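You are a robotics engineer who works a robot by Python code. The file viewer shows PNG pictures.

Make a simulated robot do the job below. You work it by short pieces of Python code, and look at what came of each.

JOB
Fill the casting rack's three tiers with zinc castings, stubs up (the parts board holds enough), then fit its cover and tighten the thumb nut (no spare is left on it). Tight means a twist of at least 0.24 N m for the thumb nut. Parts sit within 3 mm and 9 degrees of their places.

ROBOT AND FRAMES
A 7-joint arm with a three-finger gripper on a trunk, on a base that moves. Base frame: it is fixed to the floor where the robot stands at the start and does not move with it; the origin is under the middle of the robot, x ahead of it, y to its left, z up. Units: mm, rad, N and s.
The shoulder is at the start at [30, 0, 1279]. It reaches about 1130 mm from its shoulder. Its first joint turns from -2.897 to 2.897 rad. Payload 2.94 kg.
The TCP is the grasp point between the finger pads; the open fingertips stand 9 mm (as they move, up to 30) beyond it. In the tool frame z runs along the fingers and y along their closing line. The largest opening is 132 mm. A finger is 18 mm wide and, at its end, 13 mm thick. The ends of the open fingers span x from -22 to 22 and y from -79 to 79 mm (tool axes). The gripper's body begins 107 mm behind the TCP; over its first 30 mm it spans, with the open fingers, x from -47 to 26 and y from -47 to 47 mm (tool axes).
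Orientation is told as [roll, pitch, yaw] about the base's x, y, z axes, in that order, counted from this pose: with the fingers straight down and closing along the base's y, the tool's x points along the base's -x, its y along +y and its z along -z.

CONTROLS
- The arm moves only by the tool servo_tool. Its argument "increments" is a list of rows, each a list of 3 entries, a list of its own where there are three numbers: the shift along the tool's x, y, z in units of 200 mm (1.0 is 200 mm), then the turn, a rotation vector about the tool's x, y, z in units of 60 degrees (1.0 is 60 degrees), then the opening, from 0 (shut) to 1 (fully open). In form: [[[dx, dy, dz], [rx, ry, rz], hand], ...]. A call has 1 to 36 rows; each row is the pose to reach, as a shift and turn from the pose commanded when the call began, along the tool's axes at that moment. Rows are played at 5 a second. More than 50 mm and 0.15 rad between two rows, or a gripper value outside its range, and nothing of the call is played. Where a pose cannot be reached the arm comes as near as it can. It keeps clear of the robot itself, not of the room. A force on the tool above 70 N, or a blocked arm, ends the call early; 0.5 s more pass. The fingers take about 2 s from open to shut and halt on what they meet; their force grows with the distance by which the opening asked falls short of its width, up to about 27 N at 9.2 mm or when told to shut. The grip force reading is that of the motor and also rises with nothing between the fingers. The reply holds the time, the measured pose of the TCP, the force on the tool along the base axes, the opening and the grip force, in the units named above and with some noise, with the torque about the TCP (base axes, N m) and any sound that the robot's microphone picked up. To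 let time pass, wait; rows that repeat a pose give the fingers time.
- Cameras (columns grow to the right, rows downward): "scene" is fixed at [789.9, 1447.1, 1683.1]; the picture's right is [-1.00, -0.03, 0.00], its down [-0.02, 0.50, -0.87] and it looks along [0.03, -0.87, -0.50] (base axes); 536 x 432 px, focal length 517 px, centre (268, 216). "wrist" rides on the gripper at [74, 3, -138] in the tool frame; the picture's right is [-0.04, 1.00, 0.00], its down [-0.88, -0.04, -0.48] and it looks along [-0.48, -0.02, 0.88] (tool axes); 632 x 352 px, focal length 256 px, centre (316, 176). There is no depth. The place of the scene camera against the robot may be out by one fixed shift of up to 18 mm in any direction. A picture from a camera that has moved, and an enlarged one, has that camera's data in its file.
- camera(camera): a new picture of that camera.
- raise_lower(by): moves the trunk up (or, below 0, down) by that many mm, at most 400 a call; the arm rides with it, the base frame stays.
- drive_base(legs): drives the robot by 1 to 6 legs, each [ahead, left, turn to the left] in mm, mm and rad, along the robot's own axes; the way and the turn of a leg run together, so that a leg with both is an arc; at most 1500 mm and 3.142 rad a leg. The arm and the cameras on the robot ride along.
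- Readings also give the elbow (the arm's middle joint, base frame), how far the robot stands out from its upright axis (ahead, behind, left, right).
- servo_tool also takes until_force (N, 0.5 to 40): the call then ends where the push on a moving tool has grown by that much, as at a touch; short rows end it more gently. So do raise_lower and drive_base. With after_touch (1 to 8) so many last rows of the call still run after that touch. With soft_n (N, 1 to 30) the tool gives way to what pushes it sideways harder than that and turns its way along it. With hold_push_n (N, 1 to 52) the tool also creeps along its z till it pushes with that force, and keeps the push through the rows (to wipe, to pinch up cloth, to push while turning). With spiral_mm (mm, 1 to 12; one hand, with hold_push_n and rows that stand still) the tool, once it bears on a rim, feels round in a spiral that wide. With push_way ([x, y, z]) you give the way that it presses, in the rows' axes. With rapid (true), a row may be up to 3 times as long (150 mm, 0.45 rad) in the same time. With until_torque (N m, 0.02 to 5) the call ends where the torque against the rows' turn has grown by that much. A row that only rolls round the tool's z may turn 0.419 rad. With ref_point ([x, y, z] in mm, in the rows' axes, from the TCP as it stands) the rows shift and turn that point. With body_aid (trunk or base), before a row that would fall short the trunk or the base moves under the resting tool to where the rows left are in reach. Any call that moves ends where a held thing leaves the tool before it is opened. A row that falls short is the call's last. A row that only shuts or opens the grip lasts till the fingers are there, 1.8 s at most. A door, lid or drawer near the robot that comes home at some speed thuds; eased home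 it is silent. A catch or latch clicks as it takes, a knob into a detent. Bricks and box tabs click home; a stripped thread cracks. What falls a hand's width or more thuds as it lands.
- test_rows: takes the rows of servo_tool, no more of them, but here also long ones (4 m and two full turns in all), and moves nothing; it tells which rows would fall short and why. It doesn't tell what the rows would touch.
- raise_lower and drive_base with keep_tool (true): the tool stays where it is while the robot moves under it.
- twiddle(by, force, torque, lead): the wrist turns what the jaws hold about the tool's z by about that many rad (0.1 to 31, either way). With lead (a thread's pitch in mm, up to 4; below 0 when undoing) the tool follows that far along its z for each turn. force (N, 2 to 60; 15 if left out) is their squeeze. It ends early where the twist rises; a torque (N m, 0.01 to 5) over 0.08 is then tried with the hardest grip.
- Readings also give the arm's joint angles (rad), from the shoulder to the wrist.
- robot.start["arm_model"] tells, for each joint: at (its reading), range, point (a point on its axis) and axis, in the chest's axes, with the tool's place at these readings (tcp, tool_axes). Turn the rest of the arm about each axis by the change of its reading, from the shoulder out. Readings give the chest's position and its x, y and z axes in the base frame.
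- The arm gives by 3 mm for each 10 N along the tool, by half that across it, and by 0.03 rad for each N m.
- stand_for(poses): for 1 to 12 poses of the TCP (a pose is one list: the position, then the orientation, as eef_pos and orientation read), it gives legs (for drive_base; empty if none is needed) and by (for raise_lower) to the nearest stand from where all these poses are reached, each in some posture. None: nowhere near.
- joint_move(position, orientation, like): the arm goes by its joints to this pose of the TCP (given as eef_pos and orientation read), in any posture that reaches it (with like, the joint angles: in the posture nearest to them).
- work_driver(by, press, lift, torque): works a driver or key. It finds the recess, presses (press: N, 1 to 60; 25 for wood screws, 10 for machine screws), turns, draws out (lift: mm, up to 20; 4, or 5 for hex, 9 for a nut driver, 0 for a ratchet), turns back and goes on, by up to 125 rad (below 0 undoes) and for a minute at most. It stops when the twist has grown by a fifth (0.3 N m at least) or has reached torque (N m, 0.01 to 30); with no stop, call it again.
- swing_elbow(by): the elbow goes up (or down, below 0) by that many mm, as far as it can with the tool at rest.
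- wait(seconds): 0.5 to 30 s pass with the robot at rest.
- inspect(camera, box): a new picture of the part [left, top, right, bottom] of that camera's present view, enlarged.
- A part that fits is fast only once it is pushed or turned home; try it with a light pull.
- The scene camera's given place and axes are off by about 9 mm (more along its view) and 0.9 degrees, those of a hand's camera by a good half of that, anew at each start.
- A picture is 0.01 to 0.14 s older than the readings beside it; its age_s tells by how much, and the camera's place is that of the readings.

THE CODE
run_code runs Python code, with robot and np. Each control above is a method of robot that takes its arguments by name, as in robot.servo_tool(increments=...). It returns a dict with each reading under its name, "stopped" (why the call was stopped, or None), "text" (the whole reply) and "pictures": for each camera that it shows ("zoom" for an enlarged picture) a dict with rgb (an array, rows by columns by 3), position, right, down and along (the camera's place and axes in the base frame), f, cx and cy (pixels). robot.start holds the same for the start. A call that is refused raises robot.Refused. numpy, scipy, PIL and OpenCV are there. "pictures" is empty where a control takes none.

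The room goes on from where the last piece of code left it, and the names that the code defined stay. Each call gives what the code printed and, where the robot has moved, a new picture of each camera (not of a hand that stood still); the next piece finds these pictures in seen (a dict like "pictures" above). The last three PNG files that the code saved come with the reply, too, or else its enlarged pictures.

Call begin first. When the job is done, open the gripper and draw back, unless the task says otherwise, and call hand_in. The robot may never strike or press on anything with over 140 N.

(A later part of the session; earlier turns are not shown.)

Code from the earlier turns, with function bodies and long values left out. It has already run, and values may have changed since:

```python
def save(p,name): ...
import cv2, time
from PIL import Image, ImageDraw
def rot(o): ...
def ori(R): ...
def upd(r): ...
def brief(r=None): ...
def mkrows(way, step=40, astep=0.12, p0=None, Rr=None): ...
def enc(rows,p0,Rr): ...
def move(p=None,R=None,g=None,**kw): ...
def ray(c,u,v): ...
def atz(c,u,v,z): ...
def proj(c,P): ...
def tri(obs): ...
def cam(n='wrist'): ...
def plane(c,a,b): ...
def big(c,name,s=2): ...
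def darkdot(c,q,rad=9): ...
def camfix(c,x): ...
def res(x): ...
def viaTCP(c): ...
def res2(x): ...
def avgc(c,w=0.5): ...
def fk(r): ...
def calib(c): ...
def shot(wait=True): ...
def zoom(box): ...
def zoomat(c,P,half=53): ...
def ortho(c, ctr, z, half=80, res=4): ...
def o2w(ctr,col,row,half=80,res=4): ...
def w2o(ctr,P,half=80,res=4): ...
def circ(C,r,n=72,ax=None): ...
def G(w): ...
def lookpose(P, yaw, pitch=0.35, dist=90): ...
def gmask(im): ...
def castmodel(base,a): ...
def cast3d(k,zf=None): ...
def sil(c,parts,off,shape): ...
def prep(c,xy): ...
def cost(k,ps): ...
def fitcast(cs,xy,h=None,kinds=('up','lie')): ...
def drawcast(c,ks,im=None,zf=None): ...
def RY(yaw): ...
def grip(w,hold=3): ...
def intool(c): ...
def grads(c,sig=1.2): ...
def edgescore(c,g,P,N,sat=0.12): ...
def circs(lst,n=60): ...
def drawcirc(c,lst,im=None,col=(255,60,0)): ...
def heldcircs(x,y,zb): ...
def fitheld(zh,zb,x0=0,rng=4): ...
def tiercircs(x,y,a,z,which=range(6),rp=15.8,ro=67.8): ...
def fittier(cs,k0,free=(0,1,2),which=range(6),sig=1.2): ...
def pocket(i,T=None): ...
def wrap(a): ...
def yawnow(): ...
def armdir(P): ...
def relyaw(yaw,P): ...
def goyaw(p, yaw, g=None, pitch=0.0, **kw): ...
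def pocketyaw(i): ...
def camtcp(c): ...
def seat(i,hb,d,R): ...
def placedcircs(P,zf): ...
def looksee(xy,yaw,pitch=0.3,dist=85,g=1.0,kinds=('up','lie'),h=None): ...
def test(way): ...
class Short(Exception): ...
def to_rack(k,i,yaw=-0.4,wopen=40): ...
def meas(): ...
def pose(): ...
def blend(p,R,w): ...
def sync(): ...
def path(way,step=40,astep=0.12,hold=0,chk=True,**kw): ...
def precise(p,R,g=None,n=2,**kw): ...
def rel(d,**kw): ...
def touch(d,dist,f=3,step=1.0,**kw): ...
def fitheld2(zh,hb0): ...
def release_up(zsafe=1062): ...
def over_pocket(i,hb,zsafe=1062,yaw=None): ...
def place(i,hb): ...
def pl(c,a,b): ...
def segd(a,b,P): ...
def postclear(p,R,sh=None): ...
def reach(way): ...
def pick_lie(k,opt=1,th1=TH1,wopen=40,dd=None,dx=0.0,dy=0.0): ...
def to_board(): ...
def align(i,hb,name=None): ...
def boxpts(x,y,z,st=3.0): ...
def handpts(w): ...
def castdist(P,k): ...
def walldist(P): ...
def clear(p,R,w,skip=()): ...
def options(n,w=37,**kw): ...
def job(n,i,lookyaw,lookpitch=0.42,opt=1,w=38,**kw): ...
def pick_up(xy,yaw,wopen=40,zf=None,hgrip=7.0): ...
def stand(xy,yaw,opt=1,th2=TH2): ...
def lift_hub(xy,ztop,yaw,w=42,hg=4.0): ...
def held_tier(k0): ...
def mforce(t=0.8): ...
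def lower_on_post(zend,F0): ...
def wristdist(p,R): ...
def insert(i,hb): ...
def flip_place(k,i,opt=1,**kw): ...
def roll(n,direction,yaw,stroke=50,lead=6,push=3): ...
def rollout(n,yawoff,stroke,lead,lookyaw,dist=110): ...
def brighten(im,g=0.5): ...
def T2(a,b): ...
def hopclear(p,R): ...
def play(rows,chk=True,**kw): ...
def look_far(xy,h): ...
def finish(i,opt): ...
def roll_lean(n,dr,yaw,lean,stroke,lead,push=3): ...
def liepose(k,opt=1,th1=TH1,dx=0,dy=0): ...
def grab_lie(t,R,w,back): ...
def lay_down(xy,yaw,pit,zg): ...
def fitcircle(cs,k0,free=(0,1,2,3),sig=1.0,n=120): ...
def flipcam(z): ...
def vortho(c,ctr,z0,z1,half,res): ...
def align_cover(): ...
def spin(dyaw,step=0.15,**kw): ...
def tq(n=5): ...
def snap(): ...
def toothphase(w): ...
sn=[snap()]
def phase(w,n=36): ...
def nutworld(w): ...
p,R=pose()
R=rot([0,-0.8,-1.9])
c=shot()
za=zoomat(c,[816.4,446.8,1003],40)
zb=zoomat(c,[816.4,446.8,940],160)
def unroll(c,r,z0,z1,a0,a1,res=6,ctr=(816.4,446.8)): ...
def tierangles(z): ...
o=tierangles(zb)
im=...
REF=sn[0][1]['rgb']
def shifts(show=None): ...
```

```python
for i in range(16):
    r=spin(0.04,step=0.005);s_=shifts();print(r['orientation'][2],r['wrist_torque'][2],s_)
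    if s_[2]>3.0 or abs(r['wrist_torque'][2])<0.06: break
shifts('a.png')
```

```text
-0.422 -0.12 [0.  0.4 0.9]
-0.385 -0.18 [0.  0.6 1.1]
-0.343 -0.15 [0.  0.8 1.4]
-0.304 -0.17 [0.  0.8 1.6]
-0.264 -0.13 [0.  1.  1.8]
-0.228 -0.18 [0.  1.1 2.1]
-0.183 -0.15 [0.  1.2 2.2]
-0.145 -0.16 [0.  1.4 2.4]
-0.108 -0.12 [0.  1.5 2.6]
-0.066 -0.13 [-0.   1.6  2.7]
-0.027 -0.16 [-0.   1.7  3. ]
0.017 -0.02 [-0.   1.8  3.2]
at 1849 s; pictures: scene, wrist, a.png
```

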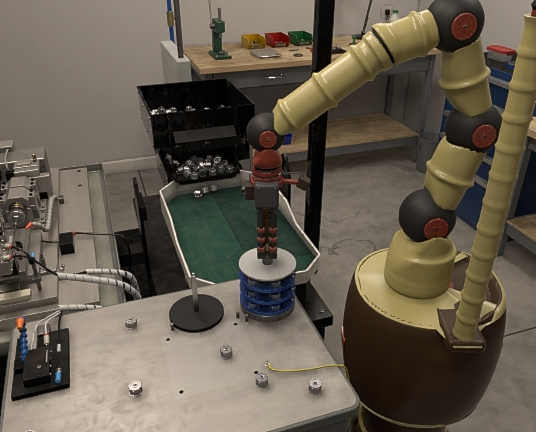

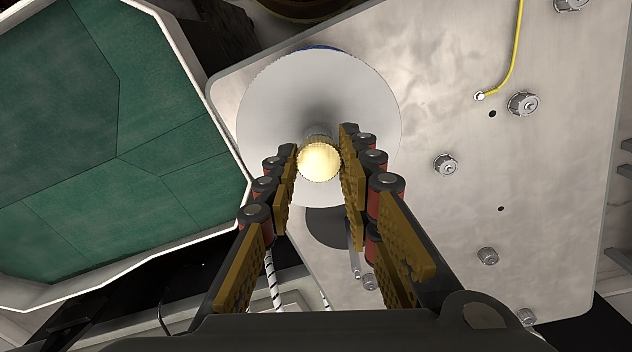

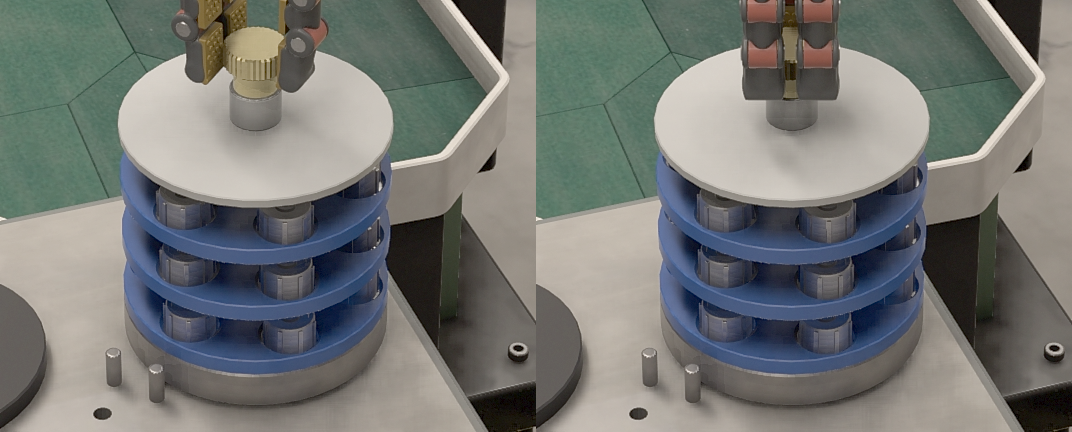

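```python
w=zoom([283,135,353,174]);print('phase in hand',phase(w))
r=spin(-1.03,step=0.07,until_torque=0.5);brief();w=zoom([283,135,353,174]);print('phase in hand',phase(w),nutworld(w),shifts(),[l for l in r['text'].split('\n') if 'sound' in l])
r=spin(-0.012);w=zoom([283,135,353,174]);print(r['orientation'][2],r['wrist_torque'][2],phase(w),nutworld(w),shifts())
```

```text
phase in hand (np.float64(0.05000974644742215), 36)
t 1853.8 p [817.0, 445.3, 1034.7] o [-0.006, 0.003, -0.994] F [-1.2, -4.2, -1.0] T [-0.01, -0.08, 0.33] w 30.9 gf 27.3 stop None
phase in hand (np.float64(-0.08202029816213184), 38) (0.136, 38) [0.  1.  1.9] []
-1.01 0.39 (np.float64(-0.08361728383118135), 38) (0.123, 38) [-0.   0.9  1.7]
at 1854 s; pictures: scene, wrist, 1759_zoom.png, 1761_zoom.png, 1762_zoom.png
```

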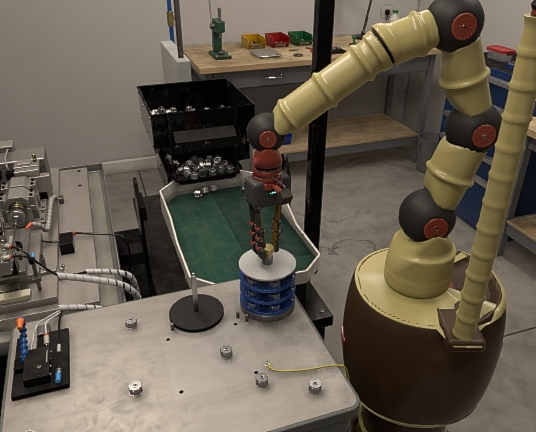

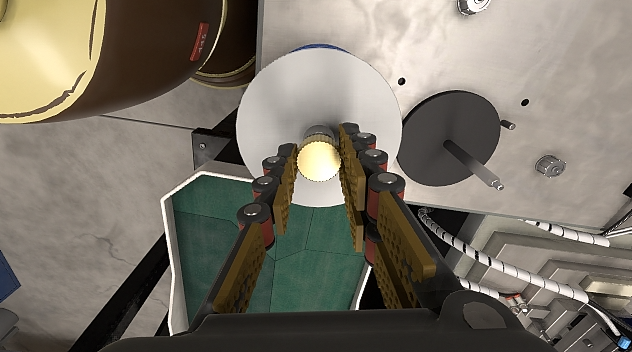

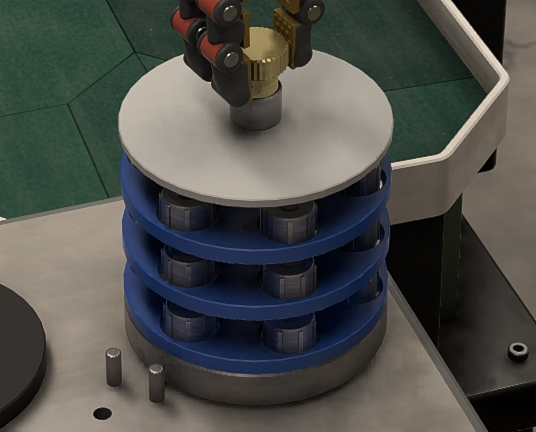

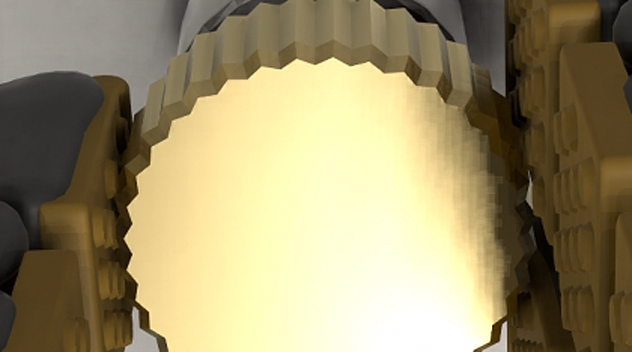

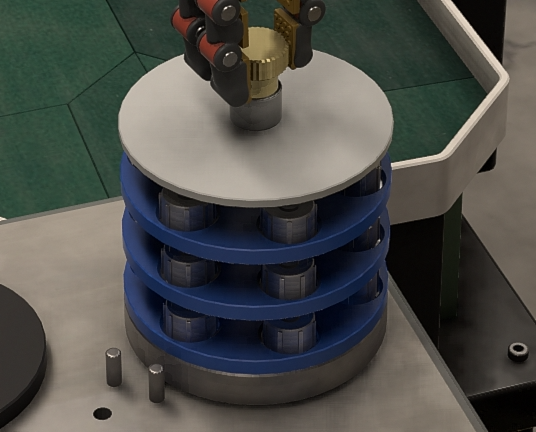

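```python
grip(50,hold=3);rel([0,0,20],step=8);p,R=pose();move([p[0],p[1],1095],R);print(shifts())
goyaw([880,600,1095],-1.9,1.0)
R=rot([0,-0.8,-1.9]);move([870,590,1090],R);move([862,570,1020],R);c=shot();zb=zoomat(c,[816.4,446.8,940],160);o=tierangles(zb);print([t[:3] for t in o])
move([870,590,1090],R);move([880,600,1100],RY(-1.9))
goyaw([850,300,1110],1.3)
R=rot([0,-0.6,1.3]);reach([([810,290,1090],R),([800,300,1030],R)]);move([810,290,1090],R);move([800,300,1030],R);c2=shot();zb2=zoomat(c2,[816.4,446.8,940],160)
move([810,290,1100],R);move([830,290,1120],RY(1.3))
Image.fromarray(np.vstack([brighten(zb['rgb'],0.7)[::-1,::-1],brighten(zb2['rgb'],0.7)[::-1,::-1]])).resize((1011,1126),Image.LANCZOS).save('a.png')
goyaw([760,330,1220],0.0,1.0,0.0);c=shot();big(c,'b.png');brief()
```

```text
[0.  0.8 1.6]
[(-8.4, 1.5, 0.57), (-9.8, 0.5, 0.62), (-10.0, 1.5, 0.59)]
t 1882.2 p [757.3, 330.0, 1220.4] o [0.001, -0.001, -0.005] F [-0.3, -0.2, -0.3] T [0.01, 0.03, 0.0] w 132.0 gf 0.0 stop None
at 1882 s; pictures: scene, wrist, a.png, b.png
```

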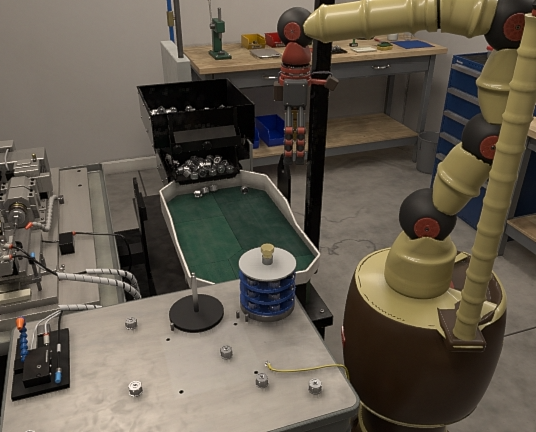

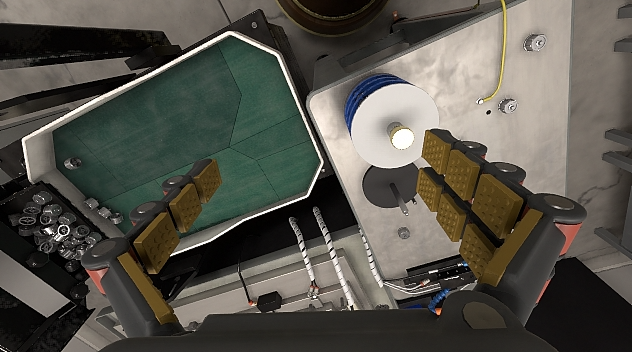

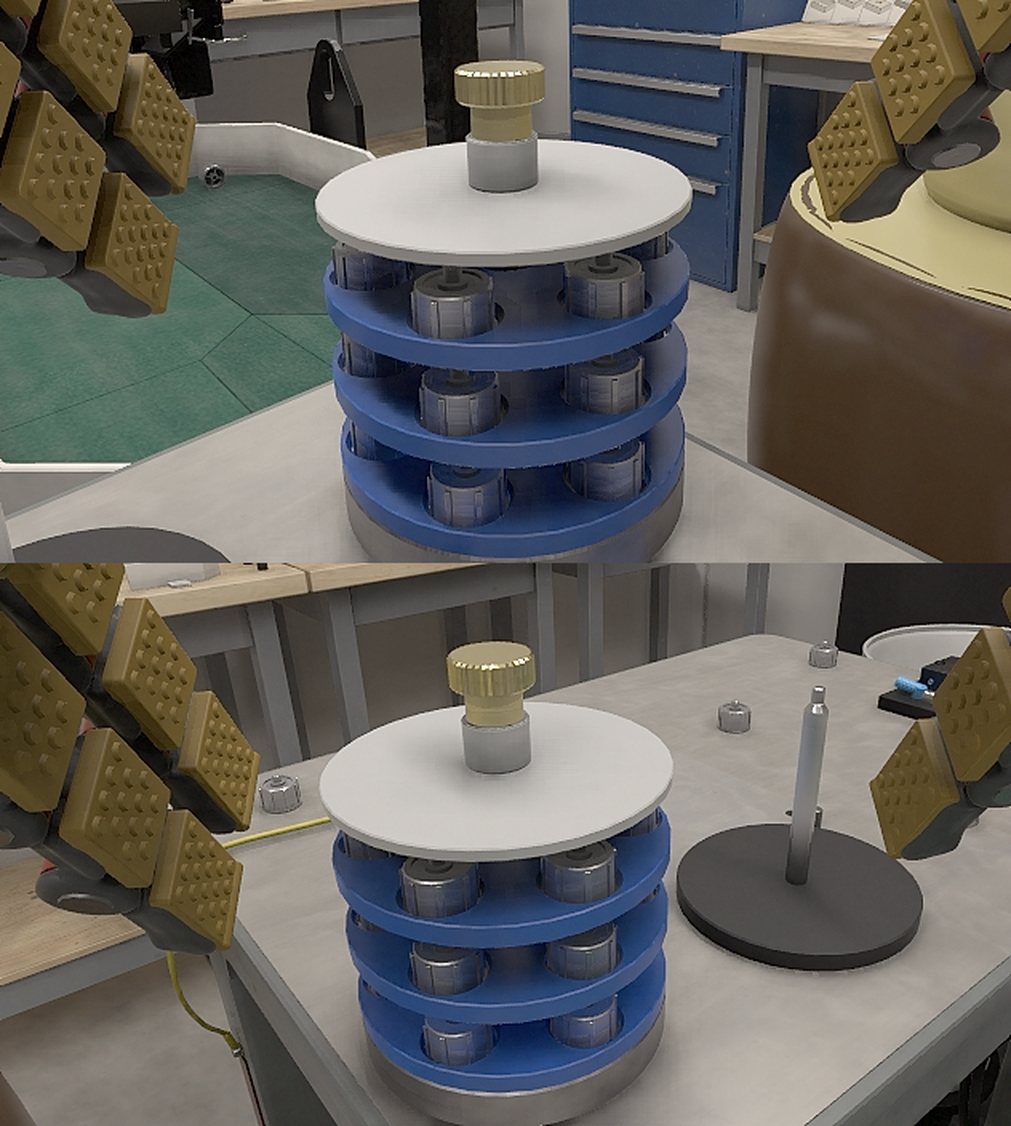

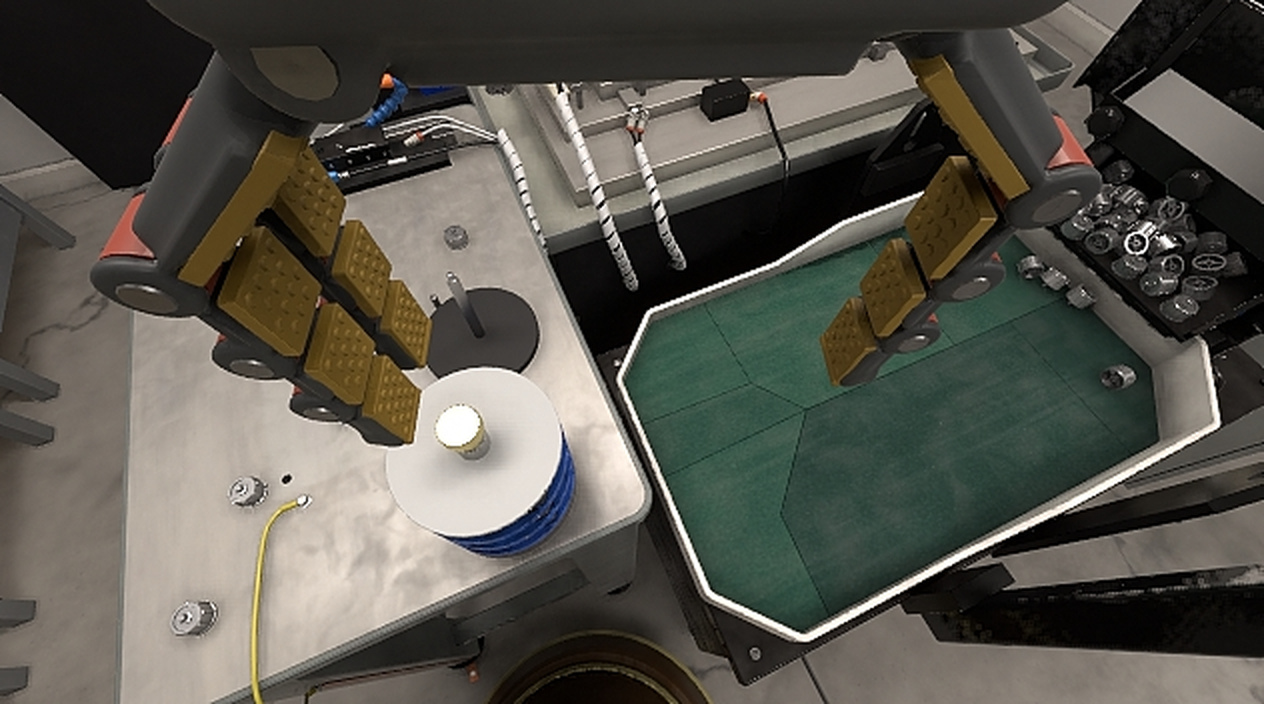

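Request:
hand_in()

```text
Handed in.
```

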